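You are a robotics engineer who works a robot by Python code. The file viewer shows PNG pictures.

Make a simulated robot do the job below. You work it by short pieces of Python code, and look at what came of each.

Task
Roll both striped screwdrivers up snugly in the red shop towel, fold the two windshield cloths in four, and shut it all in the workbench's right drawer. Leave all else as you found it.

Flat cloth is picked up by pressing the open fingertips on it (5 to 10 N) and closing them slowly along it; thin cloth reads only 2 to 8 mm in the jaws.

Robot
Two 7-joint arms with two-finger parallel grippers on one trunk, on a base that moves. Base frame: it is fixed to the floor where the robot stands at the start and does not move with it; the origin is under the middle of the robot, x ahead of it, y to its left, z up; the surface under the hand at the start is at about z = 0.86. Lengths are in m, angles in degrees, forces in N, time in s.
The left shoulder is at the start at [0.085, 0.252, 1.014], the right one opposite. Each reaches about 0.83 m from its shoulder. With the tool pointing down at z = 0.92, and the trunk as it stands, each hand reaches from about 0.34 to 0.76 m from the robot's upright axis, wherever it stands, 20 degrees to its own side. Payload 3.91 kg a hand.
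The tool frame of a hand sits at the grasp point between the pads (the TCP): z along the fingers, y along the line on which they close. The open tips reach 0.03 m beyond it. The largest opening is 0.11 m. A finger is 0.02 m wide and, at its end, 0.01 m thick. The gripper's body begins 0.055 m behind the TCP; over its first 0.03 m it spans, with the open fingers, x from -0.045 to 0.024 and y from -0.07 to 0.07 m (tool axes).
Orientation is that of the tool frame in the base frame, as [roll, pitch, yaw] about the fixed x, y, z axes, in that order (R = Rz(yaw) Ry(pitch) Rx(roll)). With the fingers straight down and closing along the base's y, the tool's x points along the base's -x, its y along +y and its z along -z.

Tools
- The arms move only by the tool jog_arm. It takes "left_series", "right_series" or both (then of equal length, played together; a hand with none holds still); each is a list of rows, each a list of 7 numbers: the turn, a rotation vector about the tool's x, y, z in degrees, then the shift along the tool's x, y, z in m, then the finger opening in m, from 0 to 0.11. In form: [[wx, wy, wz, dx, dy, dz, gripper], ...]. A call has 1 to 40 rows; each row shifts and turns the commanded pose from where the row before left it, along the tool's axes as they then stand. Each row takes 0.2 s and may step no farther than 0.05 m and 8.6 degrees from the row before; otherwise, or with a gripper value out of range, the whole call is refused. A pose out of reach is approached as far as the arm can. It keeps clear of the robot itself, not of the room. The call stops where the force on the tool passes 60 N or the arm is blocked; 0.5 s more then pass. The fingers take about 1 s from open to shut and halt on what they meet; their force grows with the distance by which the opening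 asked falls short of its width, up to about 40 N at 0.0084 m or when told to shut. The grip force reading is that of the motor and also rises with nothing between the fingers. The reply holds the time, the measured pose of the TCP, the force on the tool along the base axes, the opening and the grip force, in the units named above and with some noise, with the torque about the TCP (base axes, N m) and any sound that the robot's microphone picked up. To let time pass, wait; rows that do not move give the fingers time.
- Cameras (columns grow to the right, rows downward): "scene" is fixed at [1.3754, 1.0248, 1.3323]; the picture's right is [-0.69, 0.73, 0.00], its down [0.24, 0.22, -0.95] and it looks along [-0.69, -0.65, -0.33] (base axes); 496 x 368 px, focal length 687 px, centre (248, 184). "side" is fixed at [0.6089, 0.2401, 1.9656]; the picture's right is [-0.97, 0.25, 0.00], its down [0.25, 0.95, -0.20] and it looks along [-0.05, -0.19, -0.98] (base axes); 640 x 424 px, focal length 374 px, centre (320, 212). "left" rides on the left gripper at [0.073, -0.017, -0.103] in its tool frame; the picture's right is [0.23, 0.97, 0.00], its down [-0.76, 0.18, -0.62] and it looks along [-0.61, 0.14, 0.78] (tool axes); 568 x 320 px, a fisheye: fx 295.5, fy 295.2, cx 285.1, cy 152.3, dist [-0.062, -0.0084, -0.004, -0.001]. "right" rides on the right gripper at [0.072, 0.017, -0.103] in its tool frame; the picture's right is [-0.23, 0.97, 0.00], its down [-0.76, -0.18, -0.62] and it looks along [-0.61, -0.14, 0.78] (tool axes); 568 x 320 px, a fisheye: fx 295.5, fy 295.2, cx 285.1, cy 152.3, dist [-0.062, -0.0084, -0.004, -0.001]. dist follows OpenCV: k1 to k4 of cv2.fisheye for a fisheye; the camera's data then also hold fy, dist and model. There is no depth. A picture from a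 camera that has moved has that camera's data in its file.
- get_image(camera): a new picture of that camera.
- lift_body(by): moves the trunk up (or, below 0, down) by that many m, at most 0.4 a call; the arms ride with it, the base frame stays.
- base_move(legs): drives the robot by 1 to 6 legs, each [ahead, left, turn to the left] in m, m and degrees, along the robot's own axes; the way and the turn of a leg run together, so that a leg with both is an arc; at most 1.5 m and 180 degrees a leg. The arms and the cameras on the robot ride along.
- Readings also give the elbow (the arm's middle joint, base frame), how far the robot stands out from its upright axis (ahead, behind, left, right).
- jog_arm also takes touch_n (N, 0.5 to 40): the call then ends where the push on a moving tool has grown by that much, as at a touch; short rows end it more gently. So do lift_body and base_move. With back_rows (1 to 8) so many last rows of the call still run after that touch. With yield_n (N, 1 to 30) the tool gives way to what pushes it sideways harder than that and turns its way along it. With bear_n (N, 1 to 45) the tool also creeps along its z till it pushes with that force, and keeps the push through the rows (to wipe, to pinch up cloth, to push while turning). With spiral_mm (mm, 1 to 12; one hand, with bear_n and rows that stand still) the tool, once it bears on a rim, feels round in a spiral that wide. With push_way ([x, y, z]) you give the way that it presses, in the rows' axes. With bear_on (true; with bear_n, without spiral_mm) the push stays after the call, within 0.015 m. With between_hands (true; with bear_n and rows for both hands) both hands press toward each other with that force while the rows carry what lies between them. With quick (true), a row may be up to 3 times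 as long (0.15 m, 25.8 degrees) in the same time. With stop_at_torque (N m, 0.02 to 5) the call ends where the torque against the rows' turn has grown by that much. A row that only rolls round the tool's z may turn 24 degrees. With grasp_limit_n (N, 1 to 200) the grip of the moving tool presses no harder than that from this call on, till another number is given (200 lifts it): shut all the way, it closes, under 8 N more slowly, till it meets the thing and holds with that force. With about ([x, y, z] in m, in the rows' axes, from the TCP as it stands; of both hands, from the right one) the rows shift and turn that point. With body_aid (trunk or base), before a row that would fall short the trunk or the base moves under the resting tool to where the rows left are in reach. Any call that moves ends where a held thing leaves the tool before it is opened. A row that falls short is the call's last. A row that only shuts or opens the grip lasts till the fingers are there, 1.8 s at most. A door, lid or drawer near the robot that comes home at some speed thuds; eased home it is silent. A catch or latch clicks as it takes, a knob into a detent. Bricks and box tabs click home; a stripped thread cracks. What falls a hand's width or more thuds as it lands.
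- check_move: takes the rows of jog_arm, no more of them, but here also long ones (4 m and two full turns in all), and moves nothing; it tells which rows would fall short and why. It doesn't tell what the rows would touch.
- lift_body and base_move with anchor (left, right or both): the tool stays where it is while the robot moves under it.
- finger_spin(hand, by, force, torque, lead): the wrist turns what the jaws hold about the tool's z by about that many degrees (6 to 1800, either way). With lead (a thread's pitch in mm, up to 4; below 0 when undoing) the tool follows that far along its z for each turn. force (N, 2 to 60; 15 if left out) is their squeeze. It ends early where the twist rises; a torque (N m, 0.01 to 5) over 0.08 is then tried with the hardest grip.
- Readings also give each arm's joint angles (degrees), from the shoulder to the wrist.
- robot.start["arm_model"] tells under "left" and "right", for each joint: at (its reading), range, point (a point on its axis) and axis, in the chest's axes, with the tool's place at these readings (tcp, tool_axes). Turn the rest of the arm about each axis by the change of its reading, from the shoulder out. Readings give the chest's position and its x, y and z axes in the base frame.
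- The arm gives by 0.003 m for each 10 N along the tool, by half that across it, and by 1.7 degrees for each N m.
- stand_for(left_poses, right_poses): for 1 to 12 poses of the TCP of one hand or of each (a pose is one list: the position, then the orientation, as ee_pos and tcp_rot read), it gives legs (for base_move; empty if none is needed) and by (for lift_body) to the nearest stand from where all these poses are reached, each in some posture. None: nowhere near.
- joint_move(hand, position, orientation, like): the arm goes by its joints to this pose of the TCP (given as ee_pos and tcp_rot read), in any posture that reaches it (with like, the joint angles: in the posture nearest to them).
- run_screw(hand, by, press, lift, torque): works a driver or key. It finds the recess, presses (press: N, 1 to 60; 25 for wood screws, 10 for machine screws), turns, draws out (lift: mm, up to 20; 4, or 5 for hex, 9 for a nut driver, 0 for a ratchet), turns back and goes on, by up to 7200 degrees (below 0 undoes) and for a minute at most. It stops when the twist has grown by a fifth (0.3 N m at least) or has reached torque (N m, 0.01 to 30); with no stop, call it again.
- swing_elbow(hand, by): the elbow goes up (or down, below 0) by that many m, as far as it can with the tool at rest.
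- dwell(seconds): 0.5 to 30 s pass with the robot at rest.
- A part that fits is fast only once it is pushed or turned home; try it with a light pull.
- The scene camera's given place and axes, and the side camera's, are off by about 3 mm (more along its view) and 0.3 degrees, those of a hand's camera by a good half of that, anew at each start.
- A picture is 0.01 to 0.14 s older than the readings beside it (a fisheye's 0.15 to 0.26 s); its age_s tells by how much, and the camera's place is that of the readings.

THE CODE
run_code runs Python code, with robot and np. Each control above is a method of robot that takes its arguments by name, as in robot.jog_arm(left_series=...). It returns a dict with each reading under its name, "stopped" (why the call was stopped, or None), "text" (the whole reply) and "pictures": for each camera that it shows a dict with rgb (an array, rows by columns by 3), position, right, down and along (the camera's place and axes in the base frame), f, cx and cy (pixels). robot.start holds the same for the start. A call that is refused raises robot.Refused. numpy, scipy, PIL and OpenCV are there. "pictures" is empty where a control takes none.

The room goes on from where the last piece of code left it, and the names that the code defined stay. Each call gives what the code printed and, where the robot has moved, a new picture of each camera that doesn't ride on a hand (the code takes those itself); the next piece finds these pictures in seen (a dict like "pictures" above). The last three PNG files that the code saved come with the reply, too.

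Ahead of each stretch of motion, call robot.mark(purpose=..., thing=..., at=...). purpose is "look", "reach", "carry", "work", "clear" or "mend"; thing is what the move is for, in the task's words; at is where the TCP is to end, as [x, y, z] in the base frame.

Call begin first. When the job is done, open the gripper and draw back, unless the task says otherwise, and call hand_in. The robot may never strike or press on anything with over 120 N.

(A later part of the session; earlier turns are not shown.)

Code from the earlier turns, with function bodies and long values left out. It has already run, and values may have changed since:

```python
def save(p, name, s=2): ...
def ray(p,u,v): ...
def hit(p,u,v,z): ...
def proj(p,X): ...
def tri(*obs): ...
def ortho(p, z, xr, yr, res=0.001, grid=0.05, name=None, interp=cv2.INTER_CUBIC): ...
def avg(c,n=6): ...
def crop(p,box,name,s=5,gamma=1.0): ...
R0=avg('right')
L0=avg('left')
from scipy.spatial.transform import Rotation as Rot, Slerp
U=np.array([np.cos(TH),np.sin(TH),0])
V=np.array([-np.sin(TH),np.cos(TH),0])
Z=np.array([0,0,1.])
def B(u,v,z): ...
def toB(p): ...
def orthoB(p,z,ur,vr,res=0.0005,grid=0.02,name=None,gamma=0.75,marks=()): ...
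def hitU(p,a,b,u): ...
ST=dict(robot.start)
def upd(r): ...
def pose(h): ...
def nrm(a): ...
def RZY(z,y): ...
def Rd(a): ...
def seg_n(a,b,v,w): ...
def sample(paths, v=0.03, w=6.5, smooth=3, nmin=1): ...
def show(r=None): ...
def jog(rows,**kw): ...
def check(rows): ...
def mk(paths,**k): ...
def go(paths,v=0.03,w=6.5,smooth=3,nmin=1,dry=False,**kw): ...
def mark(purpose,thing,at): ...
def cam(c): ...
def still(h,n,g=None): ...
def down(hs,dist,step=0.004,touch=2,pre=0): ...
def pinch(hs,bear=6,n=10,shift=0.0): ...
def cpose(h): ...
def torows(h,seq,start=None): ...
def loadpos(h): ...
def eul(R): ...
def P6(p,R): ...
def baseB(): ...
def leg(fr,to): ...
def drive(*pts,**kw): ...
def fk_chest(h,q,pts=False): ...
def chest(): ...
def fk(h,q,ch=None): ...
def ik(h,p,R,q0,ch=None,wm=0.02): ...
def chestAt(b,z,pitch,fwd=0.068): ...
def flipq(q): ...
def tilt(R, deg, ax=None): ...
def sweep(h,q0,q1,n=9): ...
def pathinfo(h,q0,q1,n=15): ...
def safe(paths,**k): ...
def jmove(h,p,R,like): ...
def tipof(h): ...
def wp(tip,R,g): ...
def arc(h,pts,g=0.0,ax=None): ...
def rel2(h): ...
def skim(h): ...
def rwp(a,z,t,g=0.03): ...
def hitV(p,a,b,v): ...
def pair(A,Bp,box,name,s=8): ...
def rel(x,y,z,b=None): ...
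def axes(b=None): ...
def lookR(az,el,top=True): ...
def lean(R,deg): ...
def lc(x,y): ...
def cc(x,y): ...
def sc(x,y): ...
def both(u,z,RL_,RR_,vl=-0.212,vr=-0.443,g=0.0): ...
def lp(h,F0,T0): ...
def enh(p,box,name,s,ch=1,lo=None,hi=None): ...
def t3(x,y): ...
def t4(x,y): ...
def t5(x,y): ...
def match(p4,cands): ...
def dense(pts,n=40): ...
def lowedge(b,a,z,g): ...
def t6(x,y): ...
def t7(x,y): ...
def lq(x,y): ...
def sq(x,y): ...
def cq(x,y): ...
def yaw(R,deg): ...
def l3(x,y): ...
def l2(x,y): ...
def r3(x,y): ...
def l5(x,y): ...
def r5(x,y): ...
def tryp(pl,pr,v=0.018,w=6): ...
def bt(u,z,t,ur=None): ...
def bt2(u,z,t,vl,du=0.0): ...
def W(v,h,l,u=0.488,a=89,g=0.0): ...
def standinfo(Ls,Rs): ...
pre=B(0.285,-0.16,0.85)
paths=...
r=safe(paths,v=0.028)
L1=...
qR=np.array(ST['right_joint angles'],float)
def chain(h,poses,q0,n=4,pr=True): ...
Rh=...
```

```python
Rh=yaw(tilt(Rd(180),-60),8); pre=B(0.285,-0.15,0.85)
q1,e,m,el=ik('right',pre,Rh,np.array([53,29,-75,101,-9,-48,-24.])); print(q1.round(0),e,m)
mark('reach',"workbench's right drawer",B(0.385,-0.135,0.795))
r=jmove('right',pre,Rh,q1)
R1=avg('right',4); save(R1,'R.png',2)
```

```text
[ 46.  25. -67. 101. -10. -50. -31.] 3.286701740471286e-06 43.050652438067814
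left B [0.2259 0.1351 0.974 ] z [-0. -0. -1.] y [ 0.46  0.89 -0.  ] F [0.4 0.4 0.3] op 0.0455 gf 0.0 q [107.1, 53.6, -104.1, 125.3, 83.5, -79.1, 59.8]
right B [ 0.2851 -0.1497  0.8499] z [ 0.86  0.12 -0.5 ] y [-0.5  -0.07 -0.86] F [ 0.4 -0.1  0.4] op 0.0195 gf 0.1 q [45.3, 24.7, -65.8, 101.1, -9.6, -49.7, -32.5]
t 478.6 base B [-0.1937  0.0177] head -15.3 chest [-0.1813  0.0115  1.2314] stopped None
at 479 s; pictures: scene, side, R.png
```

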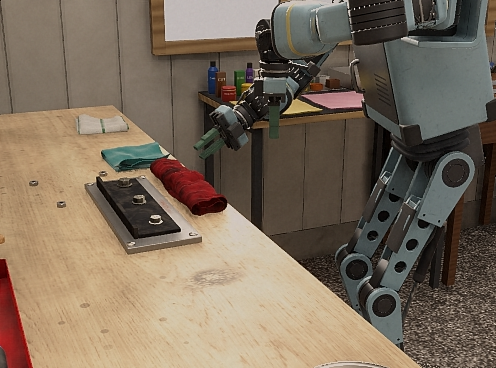

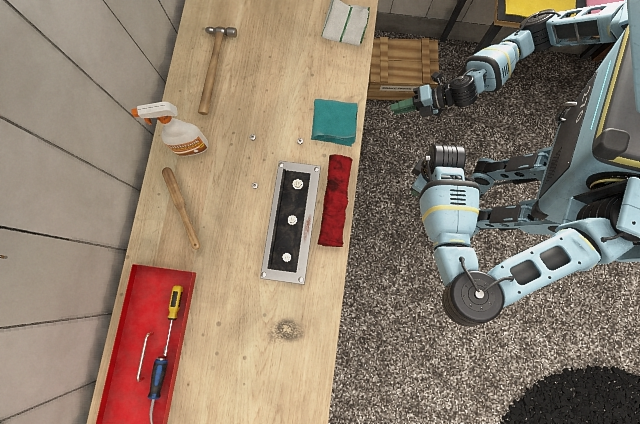

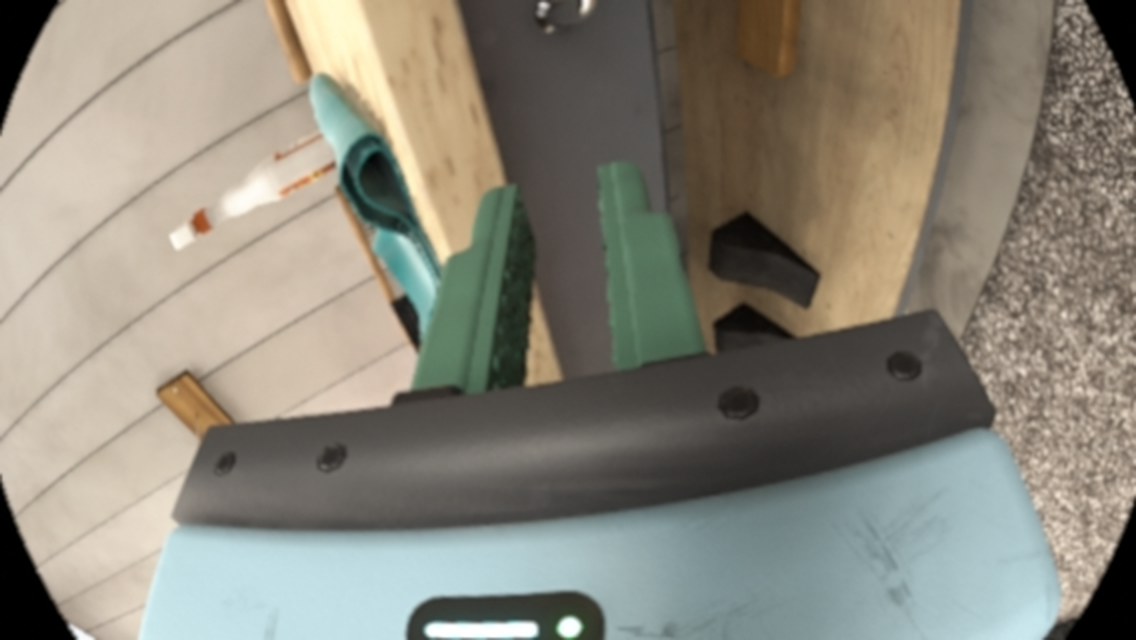

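```python
crop(R1,(220,0,360,60),'c.png',7,0.7)
for u in (0.41,0.42,0.43):
    print(u,'foot',hitU(R1,274,8,u).round(3),'top of front',hitU(R1,234,8,u).round(3),'bottom of front',hitU(R1,324,8,u).round(3))
print('edge top',toB(hit(R1,184,8,0.86)).round(3))
L1=avg('left',4)
print('left handle feet',hitU(L1,531,130,0.42).round(3),hitU(L1,563,122,0.42).round(3))
enh(L1,(200,90,568,220),'l.png',3,lo=20,hi=160)
print('right end of front (earlier right pic)')
```

```text
0.41 foot [ 0.41  -0.164  0.78 ] top of front [ 0.41  -0.175  0.814] bottom of front [ 0.41 -0.15  0.73]
0.42 foot [ 0.42  -0.16   0.775] top of front [ 0.42  -0.172  0.81 ] bottom of front [ 0.42  -0.146  0.723]
0.43 foot [ 0.43  -0.157  0.77 ] top of front [ 0.43  -0.169  0.807] bottom of front [ 0.43  -0.142  0.715]
edge top [ 0.353 -0.202  0.86 ]
left handle feet [0.42  0.493 0.802] [0.42  0.604 0.806]
right end of front (earlier right pic)
at 479 s; pictures: c.png, l.png
```

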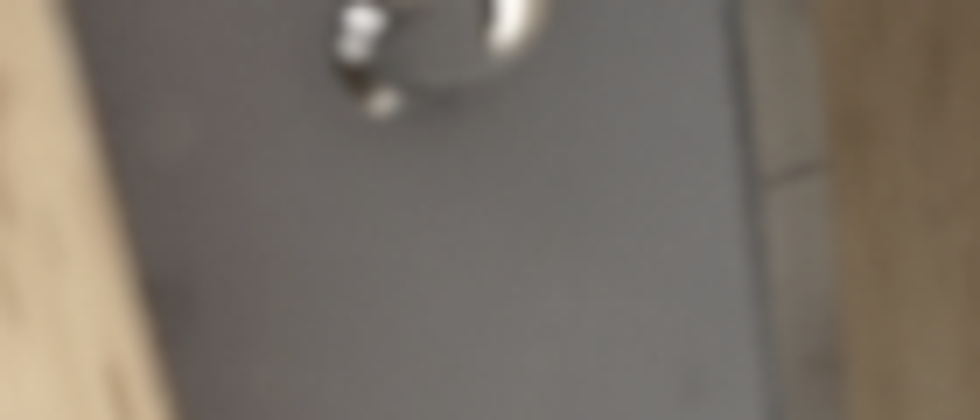

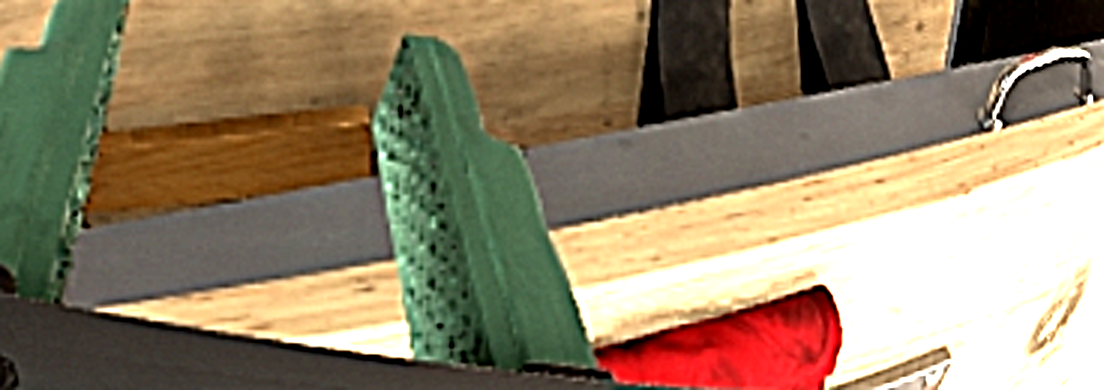

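```python
def lineuz(p,pts):
    # each pixel on a line along v gives a ray in the u-z plane
    out=[]
    for a,b in pts:
        o,d=ray(p,a,b); ob=toB(o); out.append((ob[0],ob[2],(d[2])/(d@U)))
    return np.array(out)
def cross(l1,l2):
    a=l1.mean(0); b=l2.mean(0); u=(b[1]-a[1]+a[2]*a[0]-b[2]*b[0])/(a[2]-b[2]); return round(u,4),round(a[1]+a[2]*(u-a[0]),4)
lb=lineuz(L1,[(230,164),(315,149.5),(380,139),(450,125),(500,115)]); print(lb.round(3))
rb=lineuz(R1,[(324,8),(329,50),(333,100)]); print(rb.round(3))
print('bottom edge of front',cross(lb,rb))
lt=lineuz(L1,[(240,190),(320,177),(390,164),(470,147)]); rt=lineuz(R1,[(231,8),(240,45),(250,85)]); print(lt.round(3),rt.round(3))
print('lower edge of bench top',cross(lt,rt))
print('left handle foot ray',lineuz(L1,[(531,130),(563,122)]).round(3),' right foot',lineuz(R1,[(272,8)]).round(3))
print(cross(lineuz(L1,[(531,130),(563,122)]),lineuz(R1,[(272,8)])))
save(L0,'L0.png',2); save(R0,'R0.png',2)
```

```text
[[ 0.153  1.078 -1.289]
 [ 0.153  1.078 -1.267]
 [ 0.153  1.078 -1.245]
 [ 0.153  1.078 -1.242]
 [ 0.153  1.078 -1.237]]
[[ 0.199  0.886 -0.74 ]
 [ 0.199  0.886 -0.743]
 [ 0.199  0.886 -0.743]]
bottom edge of front (np.float64(0.4598), np.float64(0.6928))
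[[ 0.153  1.078 -1.057]
 [ 0.153  1.078 -1.046]
 [ 0.153  1.078 -1.038]
 [ 0.153  1.078 -1.028]] [[ 0.199  0.886 -0.334]
 [ 0.199  0.886 -0.332]
 [ 0.199  0.886 -0.329]]
lower edge of bench top (np.float64(0.4014), np.float64(0.8193))
left handle foot ray [[ 0.153  1.078 -1.034]
 [ 0.153  1.078 -1.019]]  right foot [[ 0.199  0.886 -0.494]]
(np.float64(0.4706), np.float64(0.7521))
at 479 s; pictures: L0.png, R0.png
```

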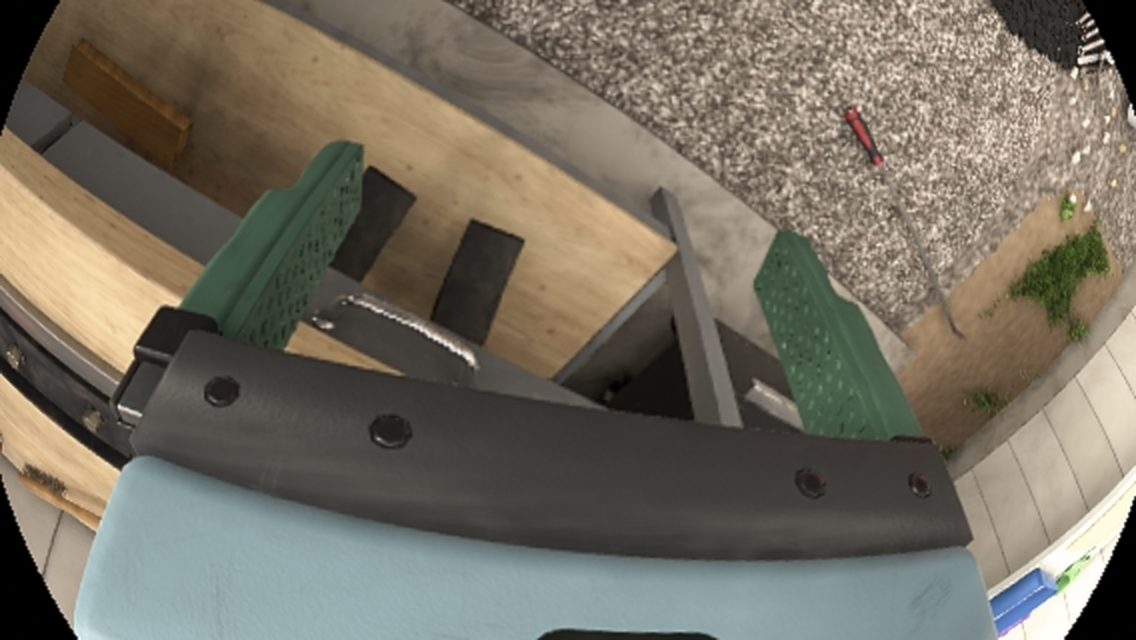

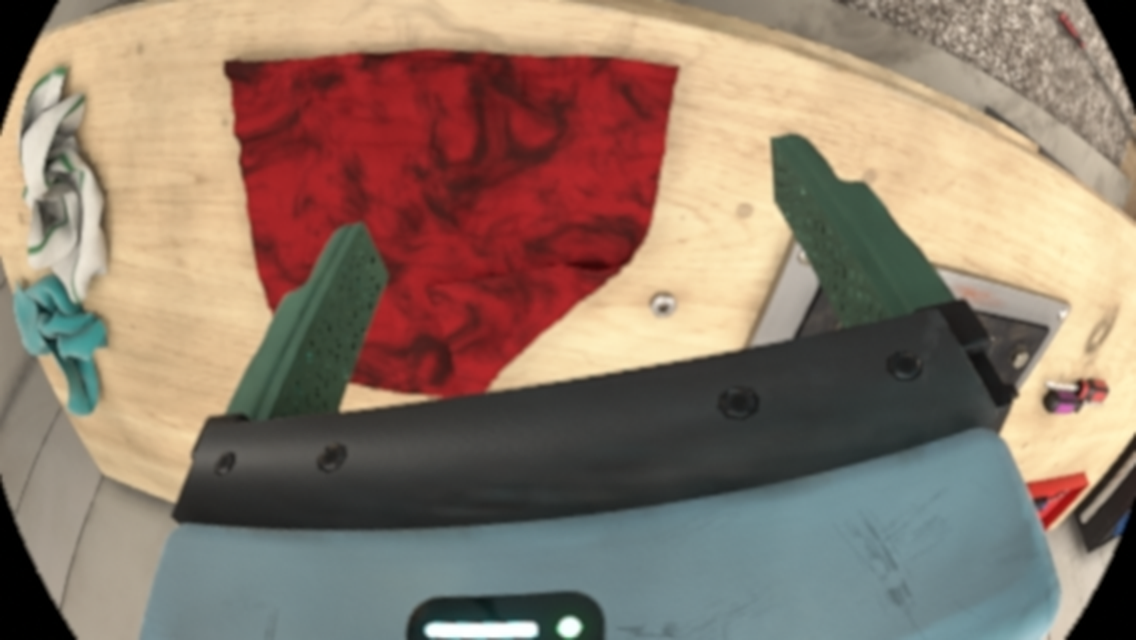

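```python
mark('reach',"workbench's right drawer",B(0.418,-0.21,0.757))
r=upd(robot.lift_body(by=-0.10,anchor='left')); show(r)
R2=avg('right',4); save(R2,'R.png',2)
```

```text
left B [0.2258 0.1353 0.9755] z [ 0.  0. -1.] y [0.46 0.89 0.  ] F [0.3 0.3 0.2] op 0.0455 gf 0.0 q [127.9, 57.3, -89.9, 133.5, 98.9, -92.3, 63.9]
right B [ 0.2848 -0.1497  0.7506] z [ 0.86  0.12 -0.5 ] y [-0.5  -0.07 -0.86] F [0.1 0.  0.2] op 0.0195 gf 0.1 q [45.3, 21.4, -53.8, 109.1, -11.4, -52.8, -45.8]
t 480.6 base B [-0.1937  0.0177] head -15.3 chest [-0.1435  0.0016  1.1252] stopped None
at 481 s; pictures: scene, side, R.png
```

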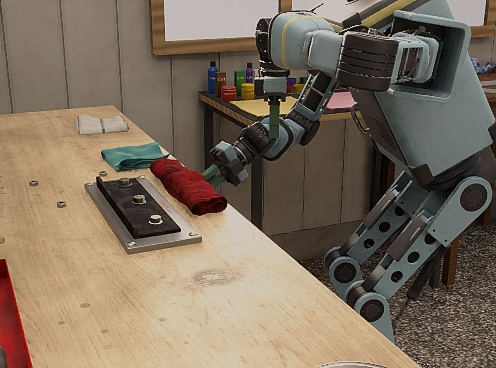

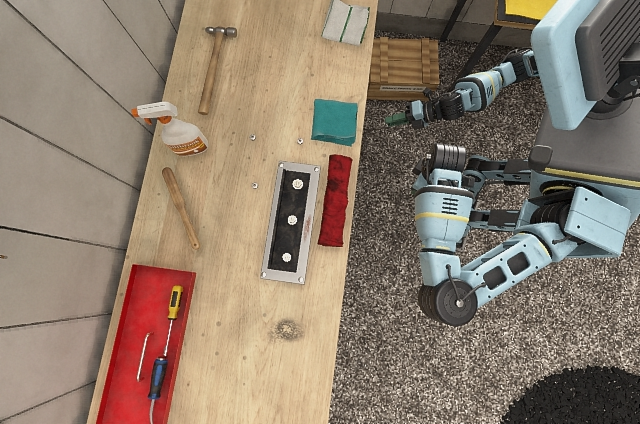

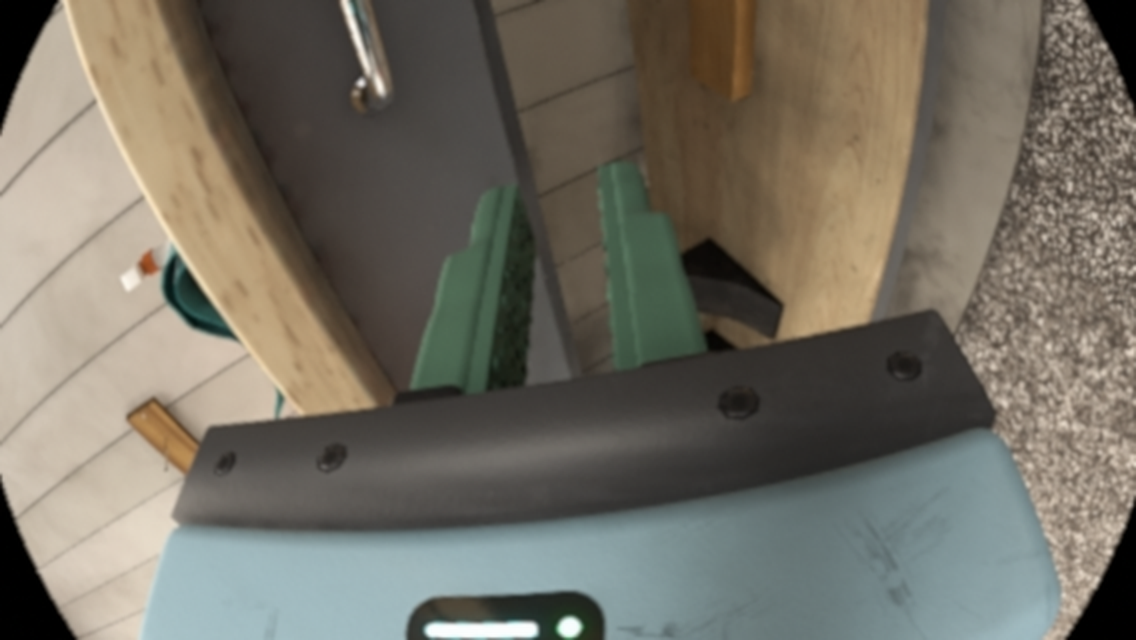

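```python
crop(R2,(140,0,240,70),'c.png',9,0.7)
print('foot',cross(lineuz(R2,[(180,47)]),lineuz(R1,[(271,8)])))
bar2=lineuz(R2,[(178.5,2),(183,15),(187,30)]); bar1=lineuz(R1,[(293.5,1)])
print(bar2.round(3),bar1.round(3)); print('bar',cross(bar2,bar1))
print('bottom',cross(lineuz(R2,[(238,4),(250,60),(262,100)]),rb), lineuz(R2,[(238,4),(250,60),(262,100)]).round(3))
lbar=lineuz(L1,[(545,110),(552,108)]); print('left bar',lbar.round(3),cross(lbar,bar2))
print('foot v',hitU(R2,180,47,0.46).round(3),'bar end v',hitU(R2,192,48,0.43).round(3))
print('L0 handle',hitU(L0,175,150,0.43).round(3),hitU(L0,237,180,0.43).round(3),hitU(L0,205,160,0.43).round(3),'gap',hitU(L0,27,68,0.46).round(3))
```

```text
foot (np.float64(0.4636), np.float64(0.7567))
[[ 0.199  0.787 -0.16 ]
 [ 0.199  0.787 -0.162]
 [ 0.199  0.787 -0.159]] [[ 0.199  0.886 -0.594]]
bar (np.float64(0.4273), np.float64(0.7507))
bottom (np.float64(0.4599), np.float64(0.6927)) [[ 0.199  0.787 -0.365]
 [ 0.199  0.787 -0.357]
 [ 0.199  0.787 -0.365]]
left bar [[ 0.153  1.078 -1.187]
 [ 0.153  1.078 -1.19 ]] (np.float64(0.4287), np.float64(0.7505))
foot v [ 0.46  -0.145  0.757] bar end v [ 0.43  -0.15   0.751]
L0 handle [0.43  0.547 0.752] [0.43  0.657 0.749] [0.43  0.597 0.741] gap [0.46  0.192 0.735]
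at 481 s; pictures: c.png
```

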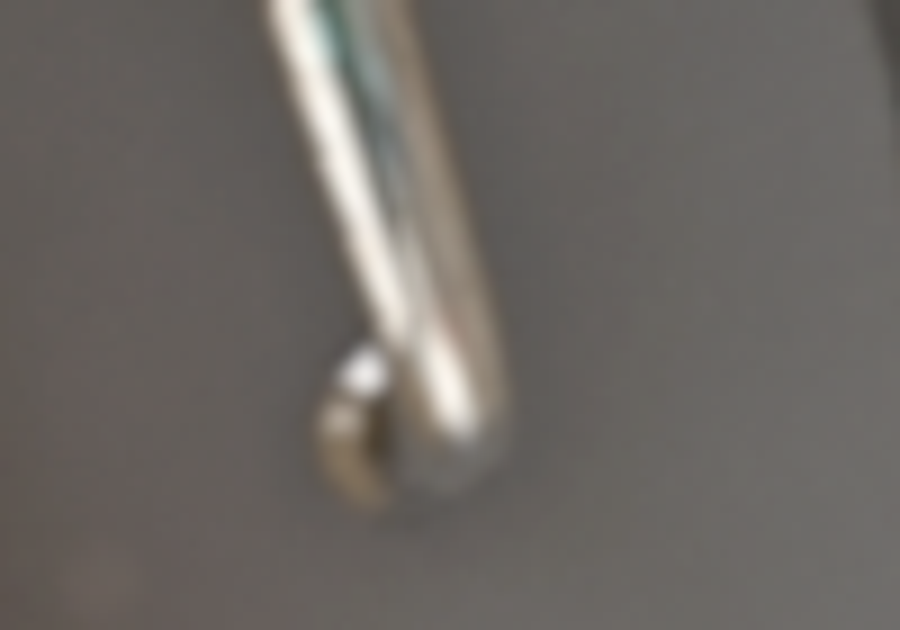

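```python
Rh=yaw(tilt(Rd(180),-82),3); g_h=B(0.420,-0.208,0.752)
qR=np.array(ST['right_joint angles'],float)
chain('right',[(B(0.355,-0.208,0.758),Rh),(g_h,Rh),(B(0.25,-0.208,0.752),Rh),(B(0.08,-0.208,0.752),Rh)],qR)
paths={'right':[(B(0.355,-0.208,0.758),Rh,0.042),(g_h,Rh,0.042)],
       'left':[(B(0.39,0.178,0.972),Rd(14),0.068),(B(0.452,0.19,0.965),Rd(-1),0.076)]}
rows=mk(paths,v=[0.028,0.014])
ext=[[0,0,0,*[float(x) for x in Rh.inv().apply(-U*0.04)],0.042] for _ in range(9)]
print(len(rows['right']),check({'right':rows['right']+ext,'left':rows['left']+[[0,0,0,0,0,0,0.076]]*9}))
```

```text
[ 0.355 -0.208  0.758] [ 54.  25. -61.  92. -50. -36.  -2.] err 0.0000 margin 48 elbow [-0.08 -0.4   0.84]
    [ 0.42  -0.208  0.752] [ 65.  19. -67.  76. -52. -33.   9.] err 0.0000 margin 42 elbow [-0.02 -0.38  0.86]
    [ 0.25  -0.208  0.752] [ 38.  32. -58. 108. -57. -40.  -3.] err 0.0000 margin 36 elbow [-0.17 -0.42  0.83]
    [ 0.08  -0.208  0.752] [ 12.  45. -56. 125. -81. -46.   8.] err 0.0000 margin 19 elbow [-0.3  -0.44  0.87]
15 every row is in reach
at 481 s; pictures: scene, side
```

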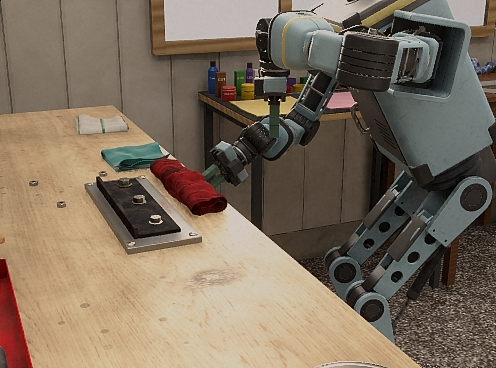

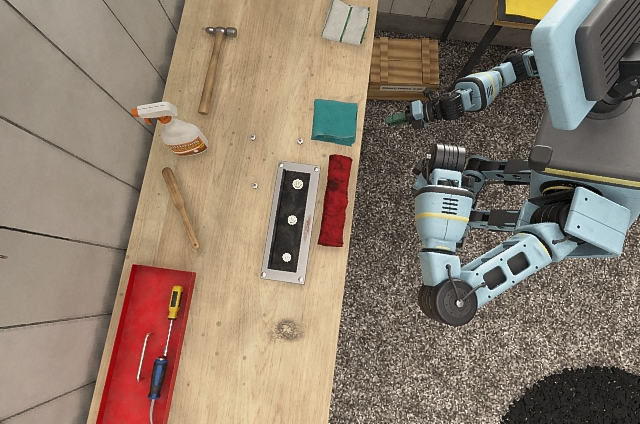

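```python
mark('reach',"workbench's right drawer",g_h)
r=safe(paths,v=[0.028,0.014])
R1=avg('right',4); save(R1,'R.png',2); L1=avg('left',4); save(L1,'L.png',2)
```

```text
left B [0.452  0.1905 0.9627] z [-0.01 -0.   -1.  ] y [ 1.   -0.02 -0.01] F [0.4 0.5 0.1] op 0.0746 gf 0.0 q [122.1, 49.5, -89.0, 83.6, 92.1, -94.0, -41.7]
right B [ 0.4195 -0.2081  0.7514] z [ 0.99  0.05 -0.13] y [-0.13 -0.01 -0.99] F [ 0.1 -0.1  0.4] op 0.0426 gf 0.2 q [48.1, 5.2, -33.8, 75.4, -46.0, -14.4, -28.2]
t 483.9 base B [-0.1937  0.0177] head -15.3 chest [-0.1436  0.0017  1.1254] stopped None
at 484 s; pictures: scene, side, R.png, L.png
```

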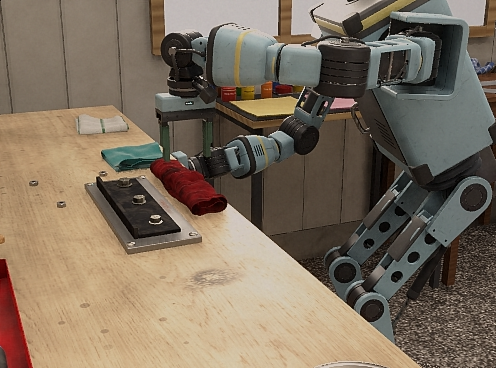

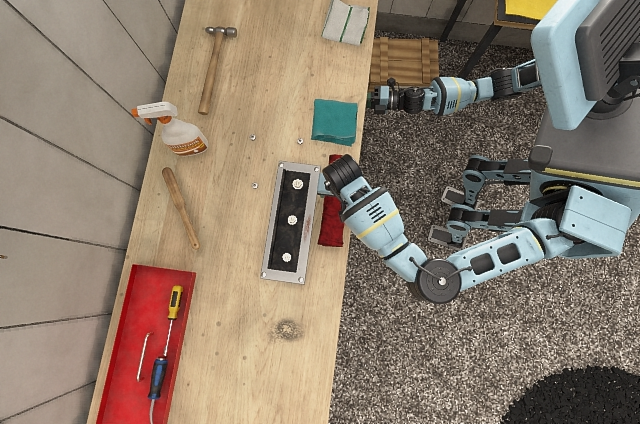

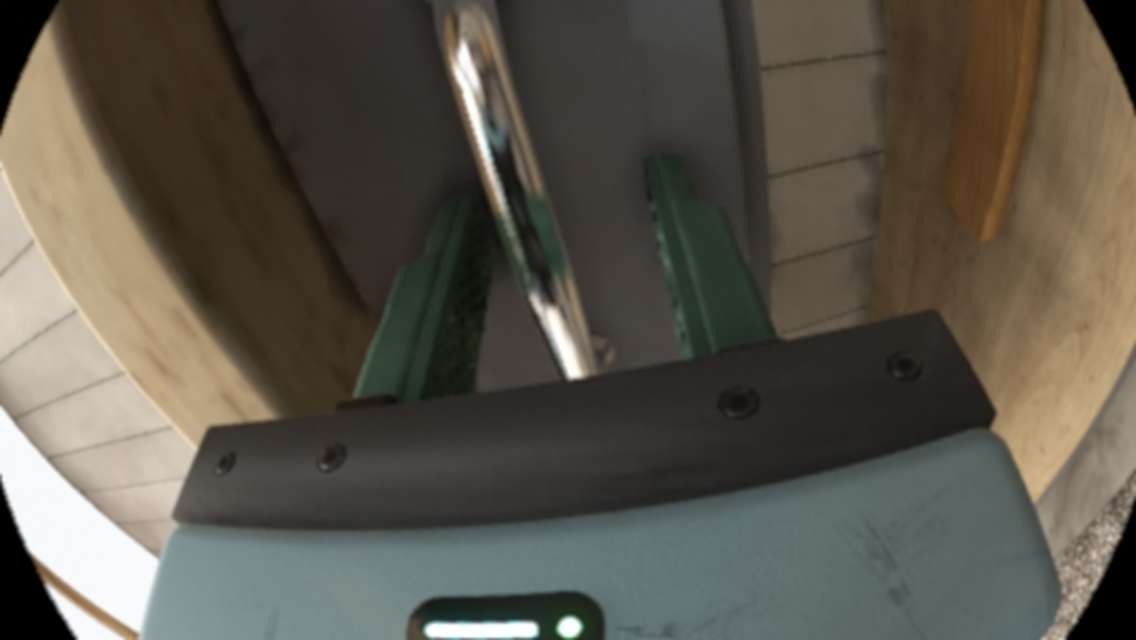

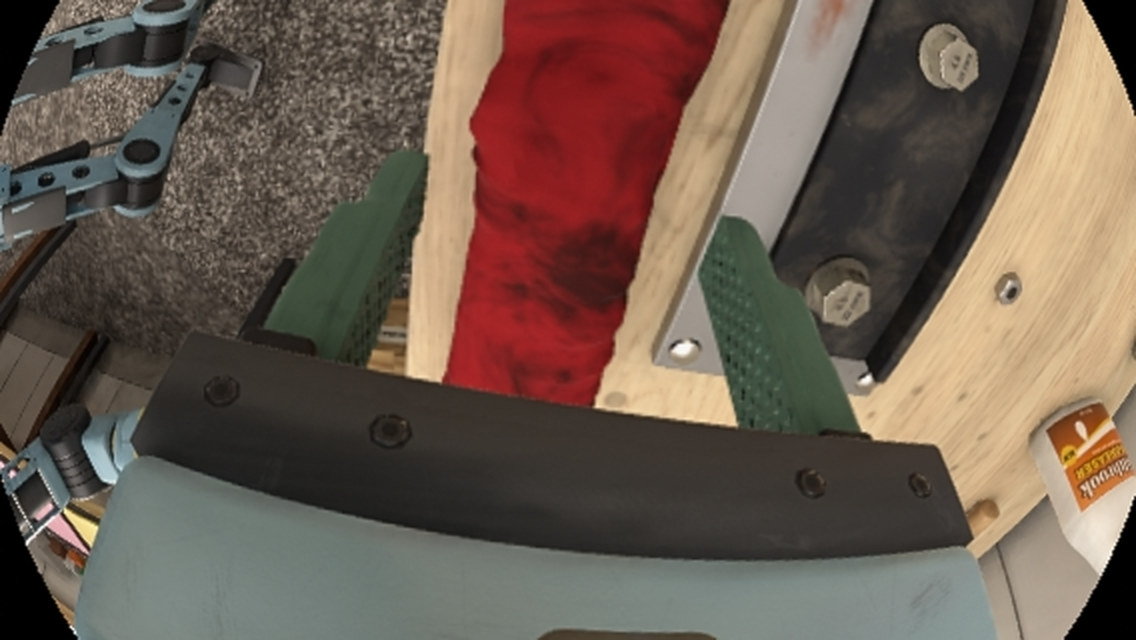

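```python
bp=hitU(R1,263,110,0.428); print('bar',bp.round(4), hitU(R1,245,60,0.428).round(4), hitU(R1,285,170,0.428).round(4))
p,R=pose('right'); print('in tool frame',R.inv().apply(B(*bp)-p).round(4))
```

```text
bar [ 0.428  -0.2186  0.7566] [ 0.428  -0.2433  0.7573] [ 0.428  -0.1808  0.7554]
in tool frame [ 0.0109 -0.0062  0.0072]
at 484 s; pictures: none, as the robot has not moved
```

```python
r=jog({'right':[[0,0,0,0,-0.0055,0.001,0.026],[0,0,0,0,0,0,0.0]]}); show(r)
if 0.005<ST['right_opening']<0.016:
    p,R=pose('right'); d=R.inv().apply(-U)
    mark('work',"workbench's right drawer",p-U*0.20)
    steps=[0.004,0.008,0.012]+[0.016]*10+[0.01,0.006]
    r=jog({'right':[[0,0,0,*[float(x) for x in d*s],0.0] for s in steps]},yield_n=6); show(r); print(r['text'][-300:] if r['stopped'] else '')
    S1=avg('side',3); save(S1,'side2.png',2)
```

```text
left B [0.4522 0.1901 0.9625] z [-0.01 -0.   -1.  ] y [ 1.   -0.02 -0.01] F [0.2 0.5 0.4] op 0.0746 gf 0.1 q [122.1, 49.5, -89.0, 83.7, 92.1, -94.0, -41.5]
right B [ 0.4203 -0.208   0.7543] z [ 0.99  0.05 -0.14] y [-0.14 -0.01 -0.99] F [-1.4  0.2  0.2] op 0.0112 gf 40.5 q [48.6, 5.8, -34.9, 76.0, -44.5, -15.6, -28.5]
t 484.6 base B [-0.1937  0.0177] head -15.3 chest [-0.1433  0.0015  1.1253] stopped None
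left B [0.4526 0.1907 0.9621] z [-0.01 -0.   -1.  ] y [ 1.   -0.02 -0.01] F [0.2 0.6 0.3] op 0.0746 gf 0.0 q [122.1, 49.5, -89.0, 83.7, 92.1, -94.0, -41.5]
right B [ 0.2244 -0.2043  0.7538] z [ 0.99  0.04 -0.13] y [-0.13 -0.   -0.99] F [ 5.5  7.1 -3.2] op 0.0112 gf 40.1 q [16.3, 16.9, -31.5, 111.9, -52.6, -19.9, -29.0]
t 488.0 base B [-0.1937  0.0177] head -15.3 chest [-0.1426  0.002   1.1251] stopped None
at 488 s; pictures: scene, side, side2.png
```

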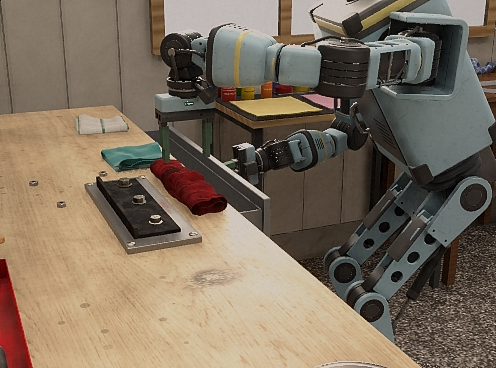

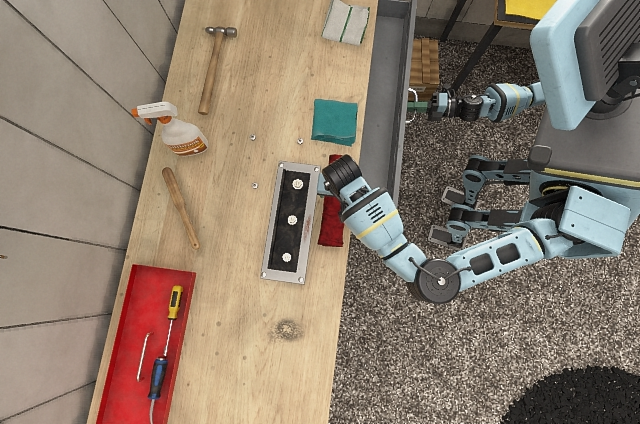

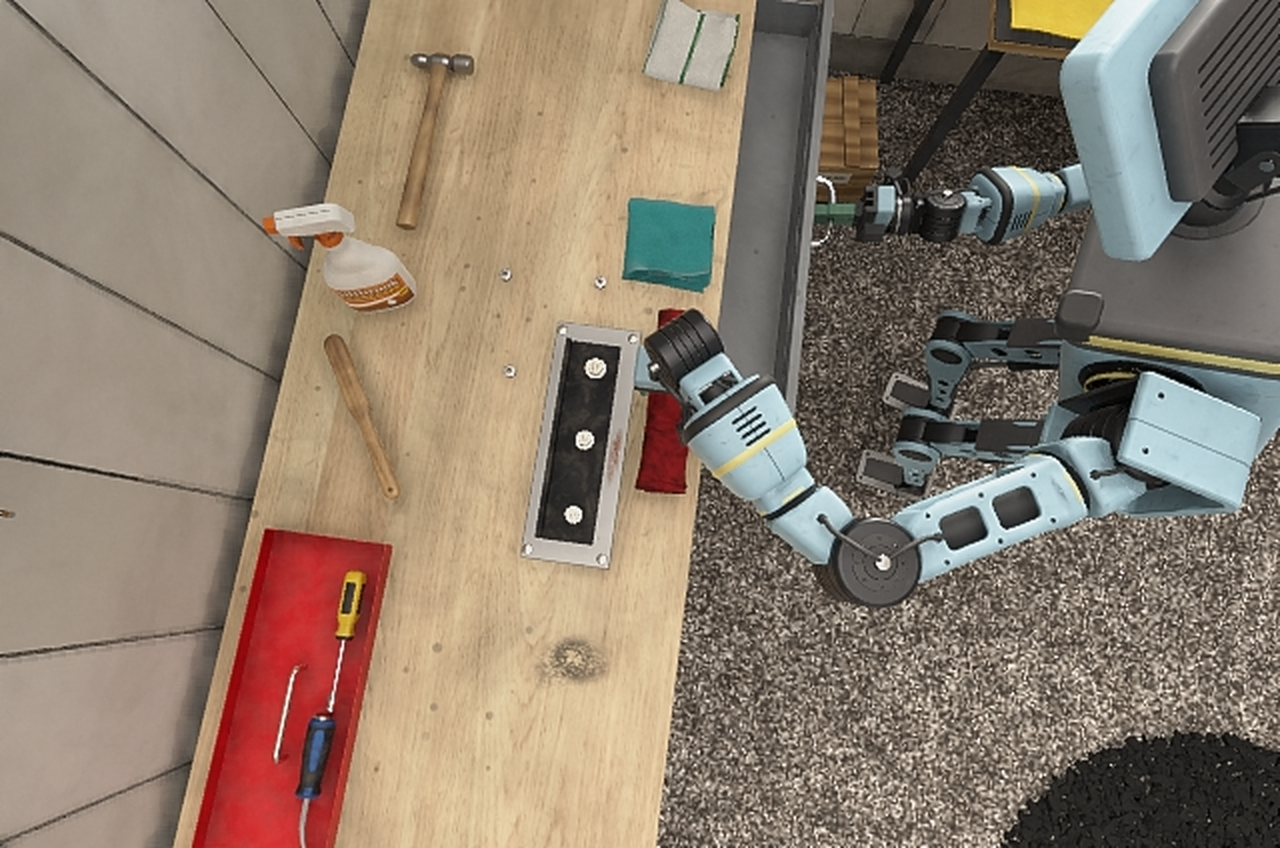

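```python
p,R=pose('right'); dirv=nrm(-U+0.026*V); d=R.inv().apply(dirv)
mark('work',"workbench's right drawer",p+dirv*0.16)
rows={'right':[[0,0,0,*[float(x) for x in d*0.01],0.0] for _ in range(16)]}
t=check(rows); print(t)
if 'every row' in t:
    r=jog(rows,touch_n=12); show(r)
    S1=avg('side',3); save(S1,'side2.png',2)
```

```text
every row is in reach
left B [0.4526 0.1898 0.9619] z [-0.01 -0.   -1.  ] y [ 1.   -0.02 -0.01] F [0.3 0.3 0.1] op 0.0746 gf 0.0 q [123.3, 49.5, -91.0, 83.6, 93.0, -93.0, -41.6]
right B [ 0.0654 -0.202   0.7541] z [ 0.99  0.04 -0.12] y [-0.12 -0.   -0.99] F [ 6.8 -0.7 -2.3] op 0.0112 gf 39.6 q [-11.9, 24.3, -28.0, 125.4, -101.0, -19.4, 12.4]
t 495.1 base B [-0.1937  0.0177] head -15.3 chest [-0.1429  0.0015  1.1253] stopped None
at 495 s; pictures: scene, side, side2.png
```

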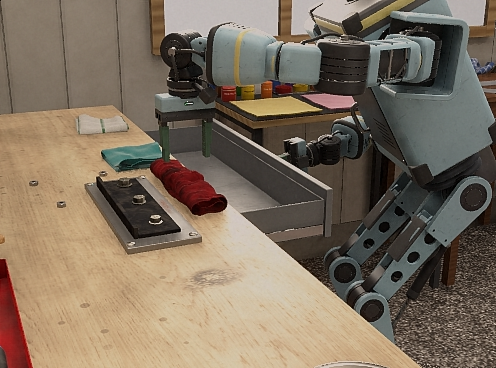

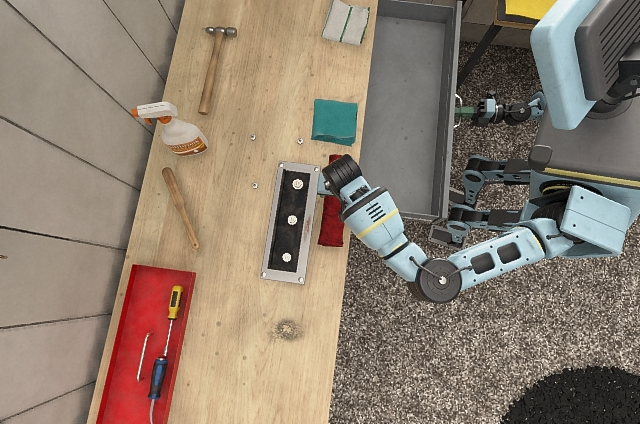

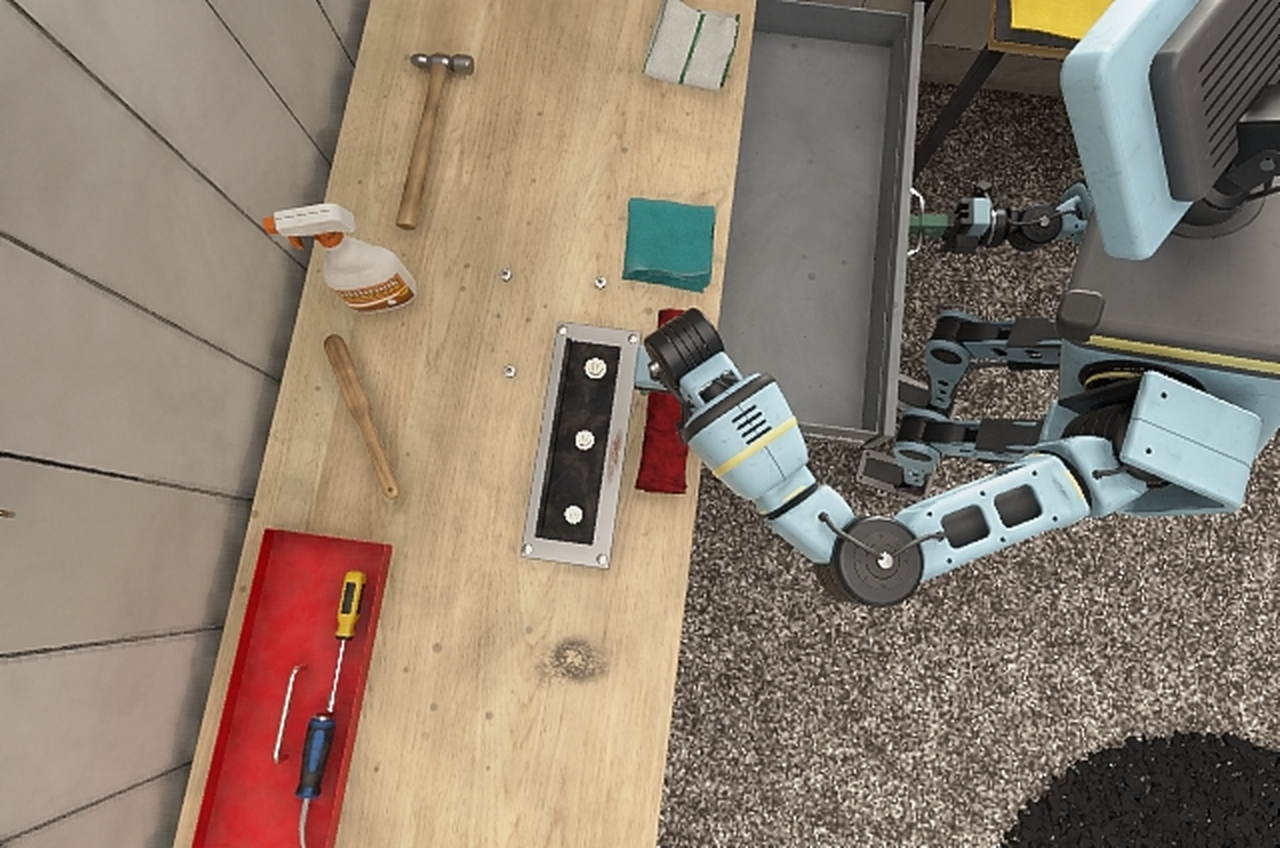

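```python
S1=avg('side',6); C1=avg('scene',6); L1=avg('left',4); R1=avg('right',3)
crop(S1,(350,0,480,240),'s.png',5,0.8); crop(C1,(140,100,350,260),'c.png',5,0.7)
orthoB(L1,0.875,(0.36,0.56),(0.0,0.38),0.0005,0.02,'oL.png',gamma=0.8)
```

```text
at 495 s; pictures: s.png, c.png, oL.png
```

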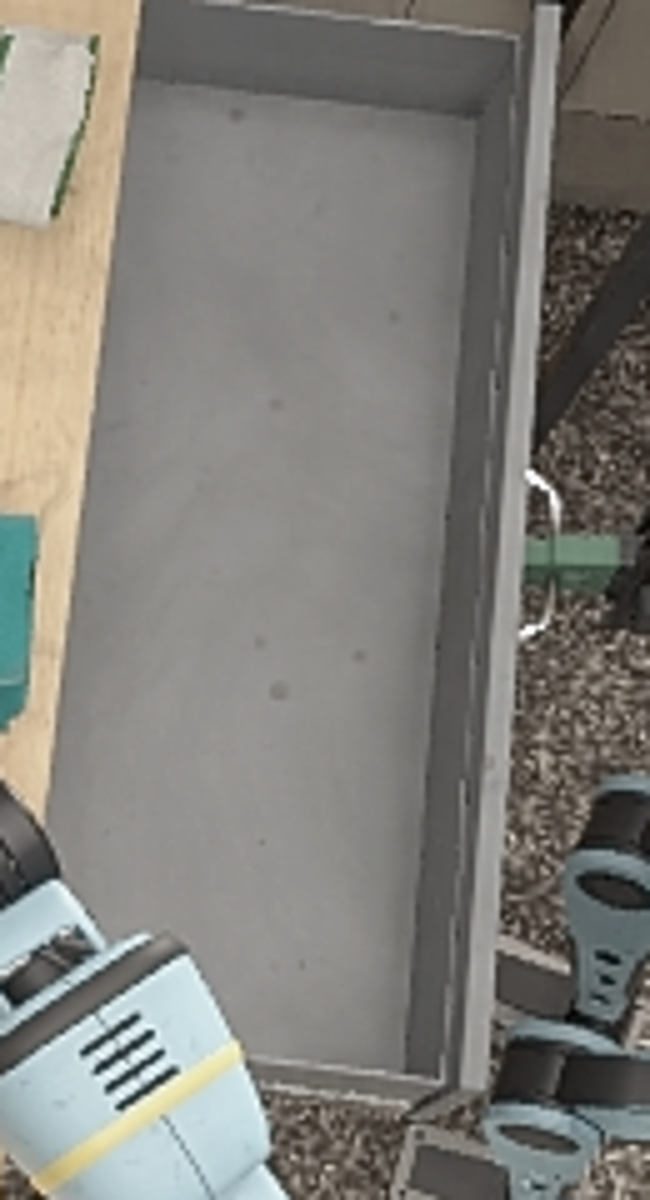

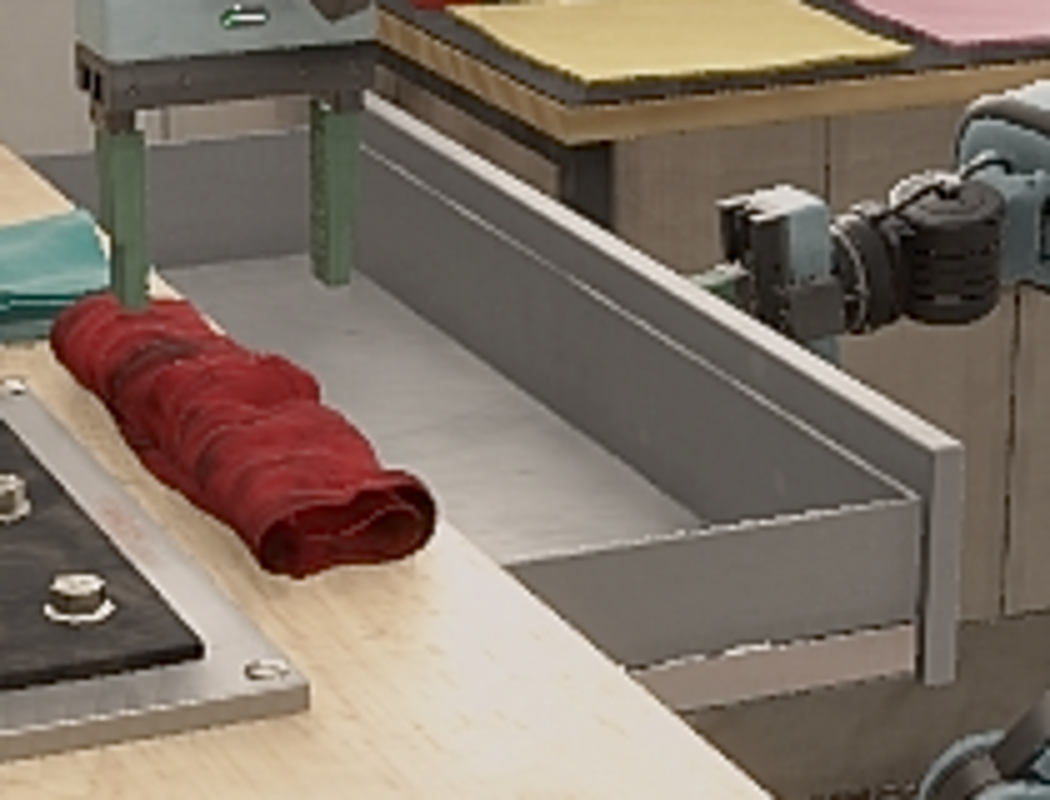

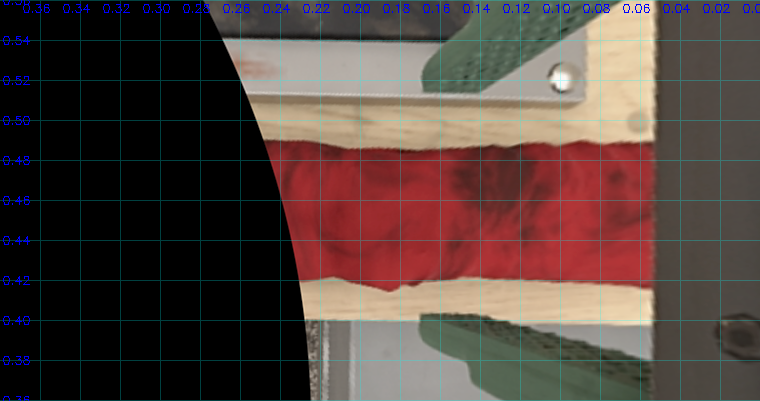

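```python
def s_(x,y): return (350+x/5-0.4,y/5-0.4)
def c_(x,y): return (140+x/5-0.4,100+y/5-0.4)
def tri2(pa,a,pb,b):
    o1,d1=ray(pa,*a); o2,d2=ray(pb,*b); A=np.stack([d1,-d2],1); t=np.linalg.lstsq(A,o2-o1,rcond=None)[0]
    p1=o1+t[0]*d1; p2=o2+t[1]*d2; return toB((p1+p2)/2).round(3), round(np.linalg.norm(p1-p2),4)
print('rim left-front',tri2(S1,s_(443,1080),C1,c_(915,497)))
print('front panel top left outer',tri2(S1,s_(486,1090),C1,c_(960,444)))
print('front panel top left inner',tri2(S1,s_(463,1088),C1,c_(938,447)))
# floor line along the front wall
for z in (0.70,0.71,0.72,0.73):
    print(z,'floor front line side',toB(hit(S1,*s_(404,1060),z)).round(3),toB(hit(S1,*s_(476,118),z)).round(3),'scene',toB(hit(C1,*c_(700,520),z)).round(3),toB(hit(C1,*c_(360,268),z)).round(3))
print('rim right-front',toB(hit(S1,*s_(519,37),0.785)).round(3))
for z in (0.72,):
    print('right wall foot',toB(hit(S1,*s_(140,77),z)).round(3),toB(hit(C1,*c_(165,268),z)).round(3))
```

```text
rim left-front (array([0.119, 0.181, 0.781]), np.float64(0.0149))
front panel top left outer (array([0.1  , 0.189, 0.807]), np.float64(0.0131))
front panel top left inner (array([0.114, 0.191, 0.808]), np.float64(0.0153))
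0.7 floor front line side [0.13  0.148 0.7  ] [ 0.128 -0.596  0.7  ] scene [ 0.116 -0.024  0.7  ] [ 0.105 -0.529  0.7  ]
0.71 floor front line side [0.132 0.151 0.71 ] [ 0.13  -0.588  0.71 ] scene [0.128 0.    0.71 ] [ 0.118 -0.497  0.71 ]
0.72 floor front line side [0.135 0.153 0.72 ] [ 0.133 -0.579  0.72 ] scene [0.141 0.024 0.72 ] [ 0.13  -0.465  0.72 ]
0.73 floor front line side [0.138 0.156 0.73 ] [ 0.136 -0.571  0.73 ] scene [0.153 0.047 0.73 ] [ 0.143 -0.434  0.73 ]
rim right-front [ 0.124 -0.596  0.785]
right wall foot [ 0.388 -0.582  0.72 ] [ 0.242 -0.517  0.72 ]
at 495 s; pictures: none, as the robot has not moved
```

```python
orthoB(S1,0.872,(0.38,0.62),(-0.52,0.06),0.0006,0.02,'o_side.png',gamma=0.9)
pr,Rr=pose('right')
Rw=yaw(tilt(Rd(180),-50),-3)
pathR=[(pr-U*0.012+Z*0.001,Rr,0.036),(B(0.035,-0.225,0.756),Rr,0.04),(B(0.03,-0.27,0.80),yaw(tilt(Rd(180),-76),3),0.045),(B(0.10,-0.34,0.90),yaw(tilt(Rd(180),-64),0),0.07),(B(0.30,-0.41,0.91),Rw,0.10)]
go({'right':pathR},v=[0.008,0.015,0.025,0.03,0.03],dry=True)
chain('right',[(p,R) for p,R,g in pathR],ST['right_joint angles']);
print(toB(np.array(ST['right_elbow'])))
```

```text
20 rows; right hand would fall short: row 8, 9, 10, 11, 12, 13 (row 8: joint 4 at its end (1 is at the shoulder); short by 0.006 m and 1.0 degrees; another posture of the arm reaches the last pose; with body_aid the robot looks for a place from which the rows are in reach)
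    [ 0.053 -0.202  0.755] [ 11.  46. -60. 126. -87. -51.  11.] err 0.0000 margin 18 elbow [-0.31 -0.44  0.87]
    [ 0.035 -0.225  0.756] [  9.  52. -61. 127. -90. -53.  16.] err 0.0000 margin 17 elbow [-0.32 -0.47  0.9 ]
    [ 0.03 -0.27  0.8 ] [  5.  65. -53. 140. -74. -52.  10.] err 0.0000 margin 4 elbow [-0.31 -0.52  0.96]
    [ 0.1  -0.34  0.9 ] [ 103.   88. -121.  144.  -36.  -41.   16.] err 0.0375 margin 0 elbow [-0.24 -0.58  1.09]
    [ 0.3  -0.41  0.91] [ 84.  61. -63. 116.  39. -56. -41.] err 0.0000 margin 28 elbow [-0.11 -0.56  1.02]
[-0.3985 -0.3189  0.863 ]
at 495 s; pictures: scene, side, o_side.png
```

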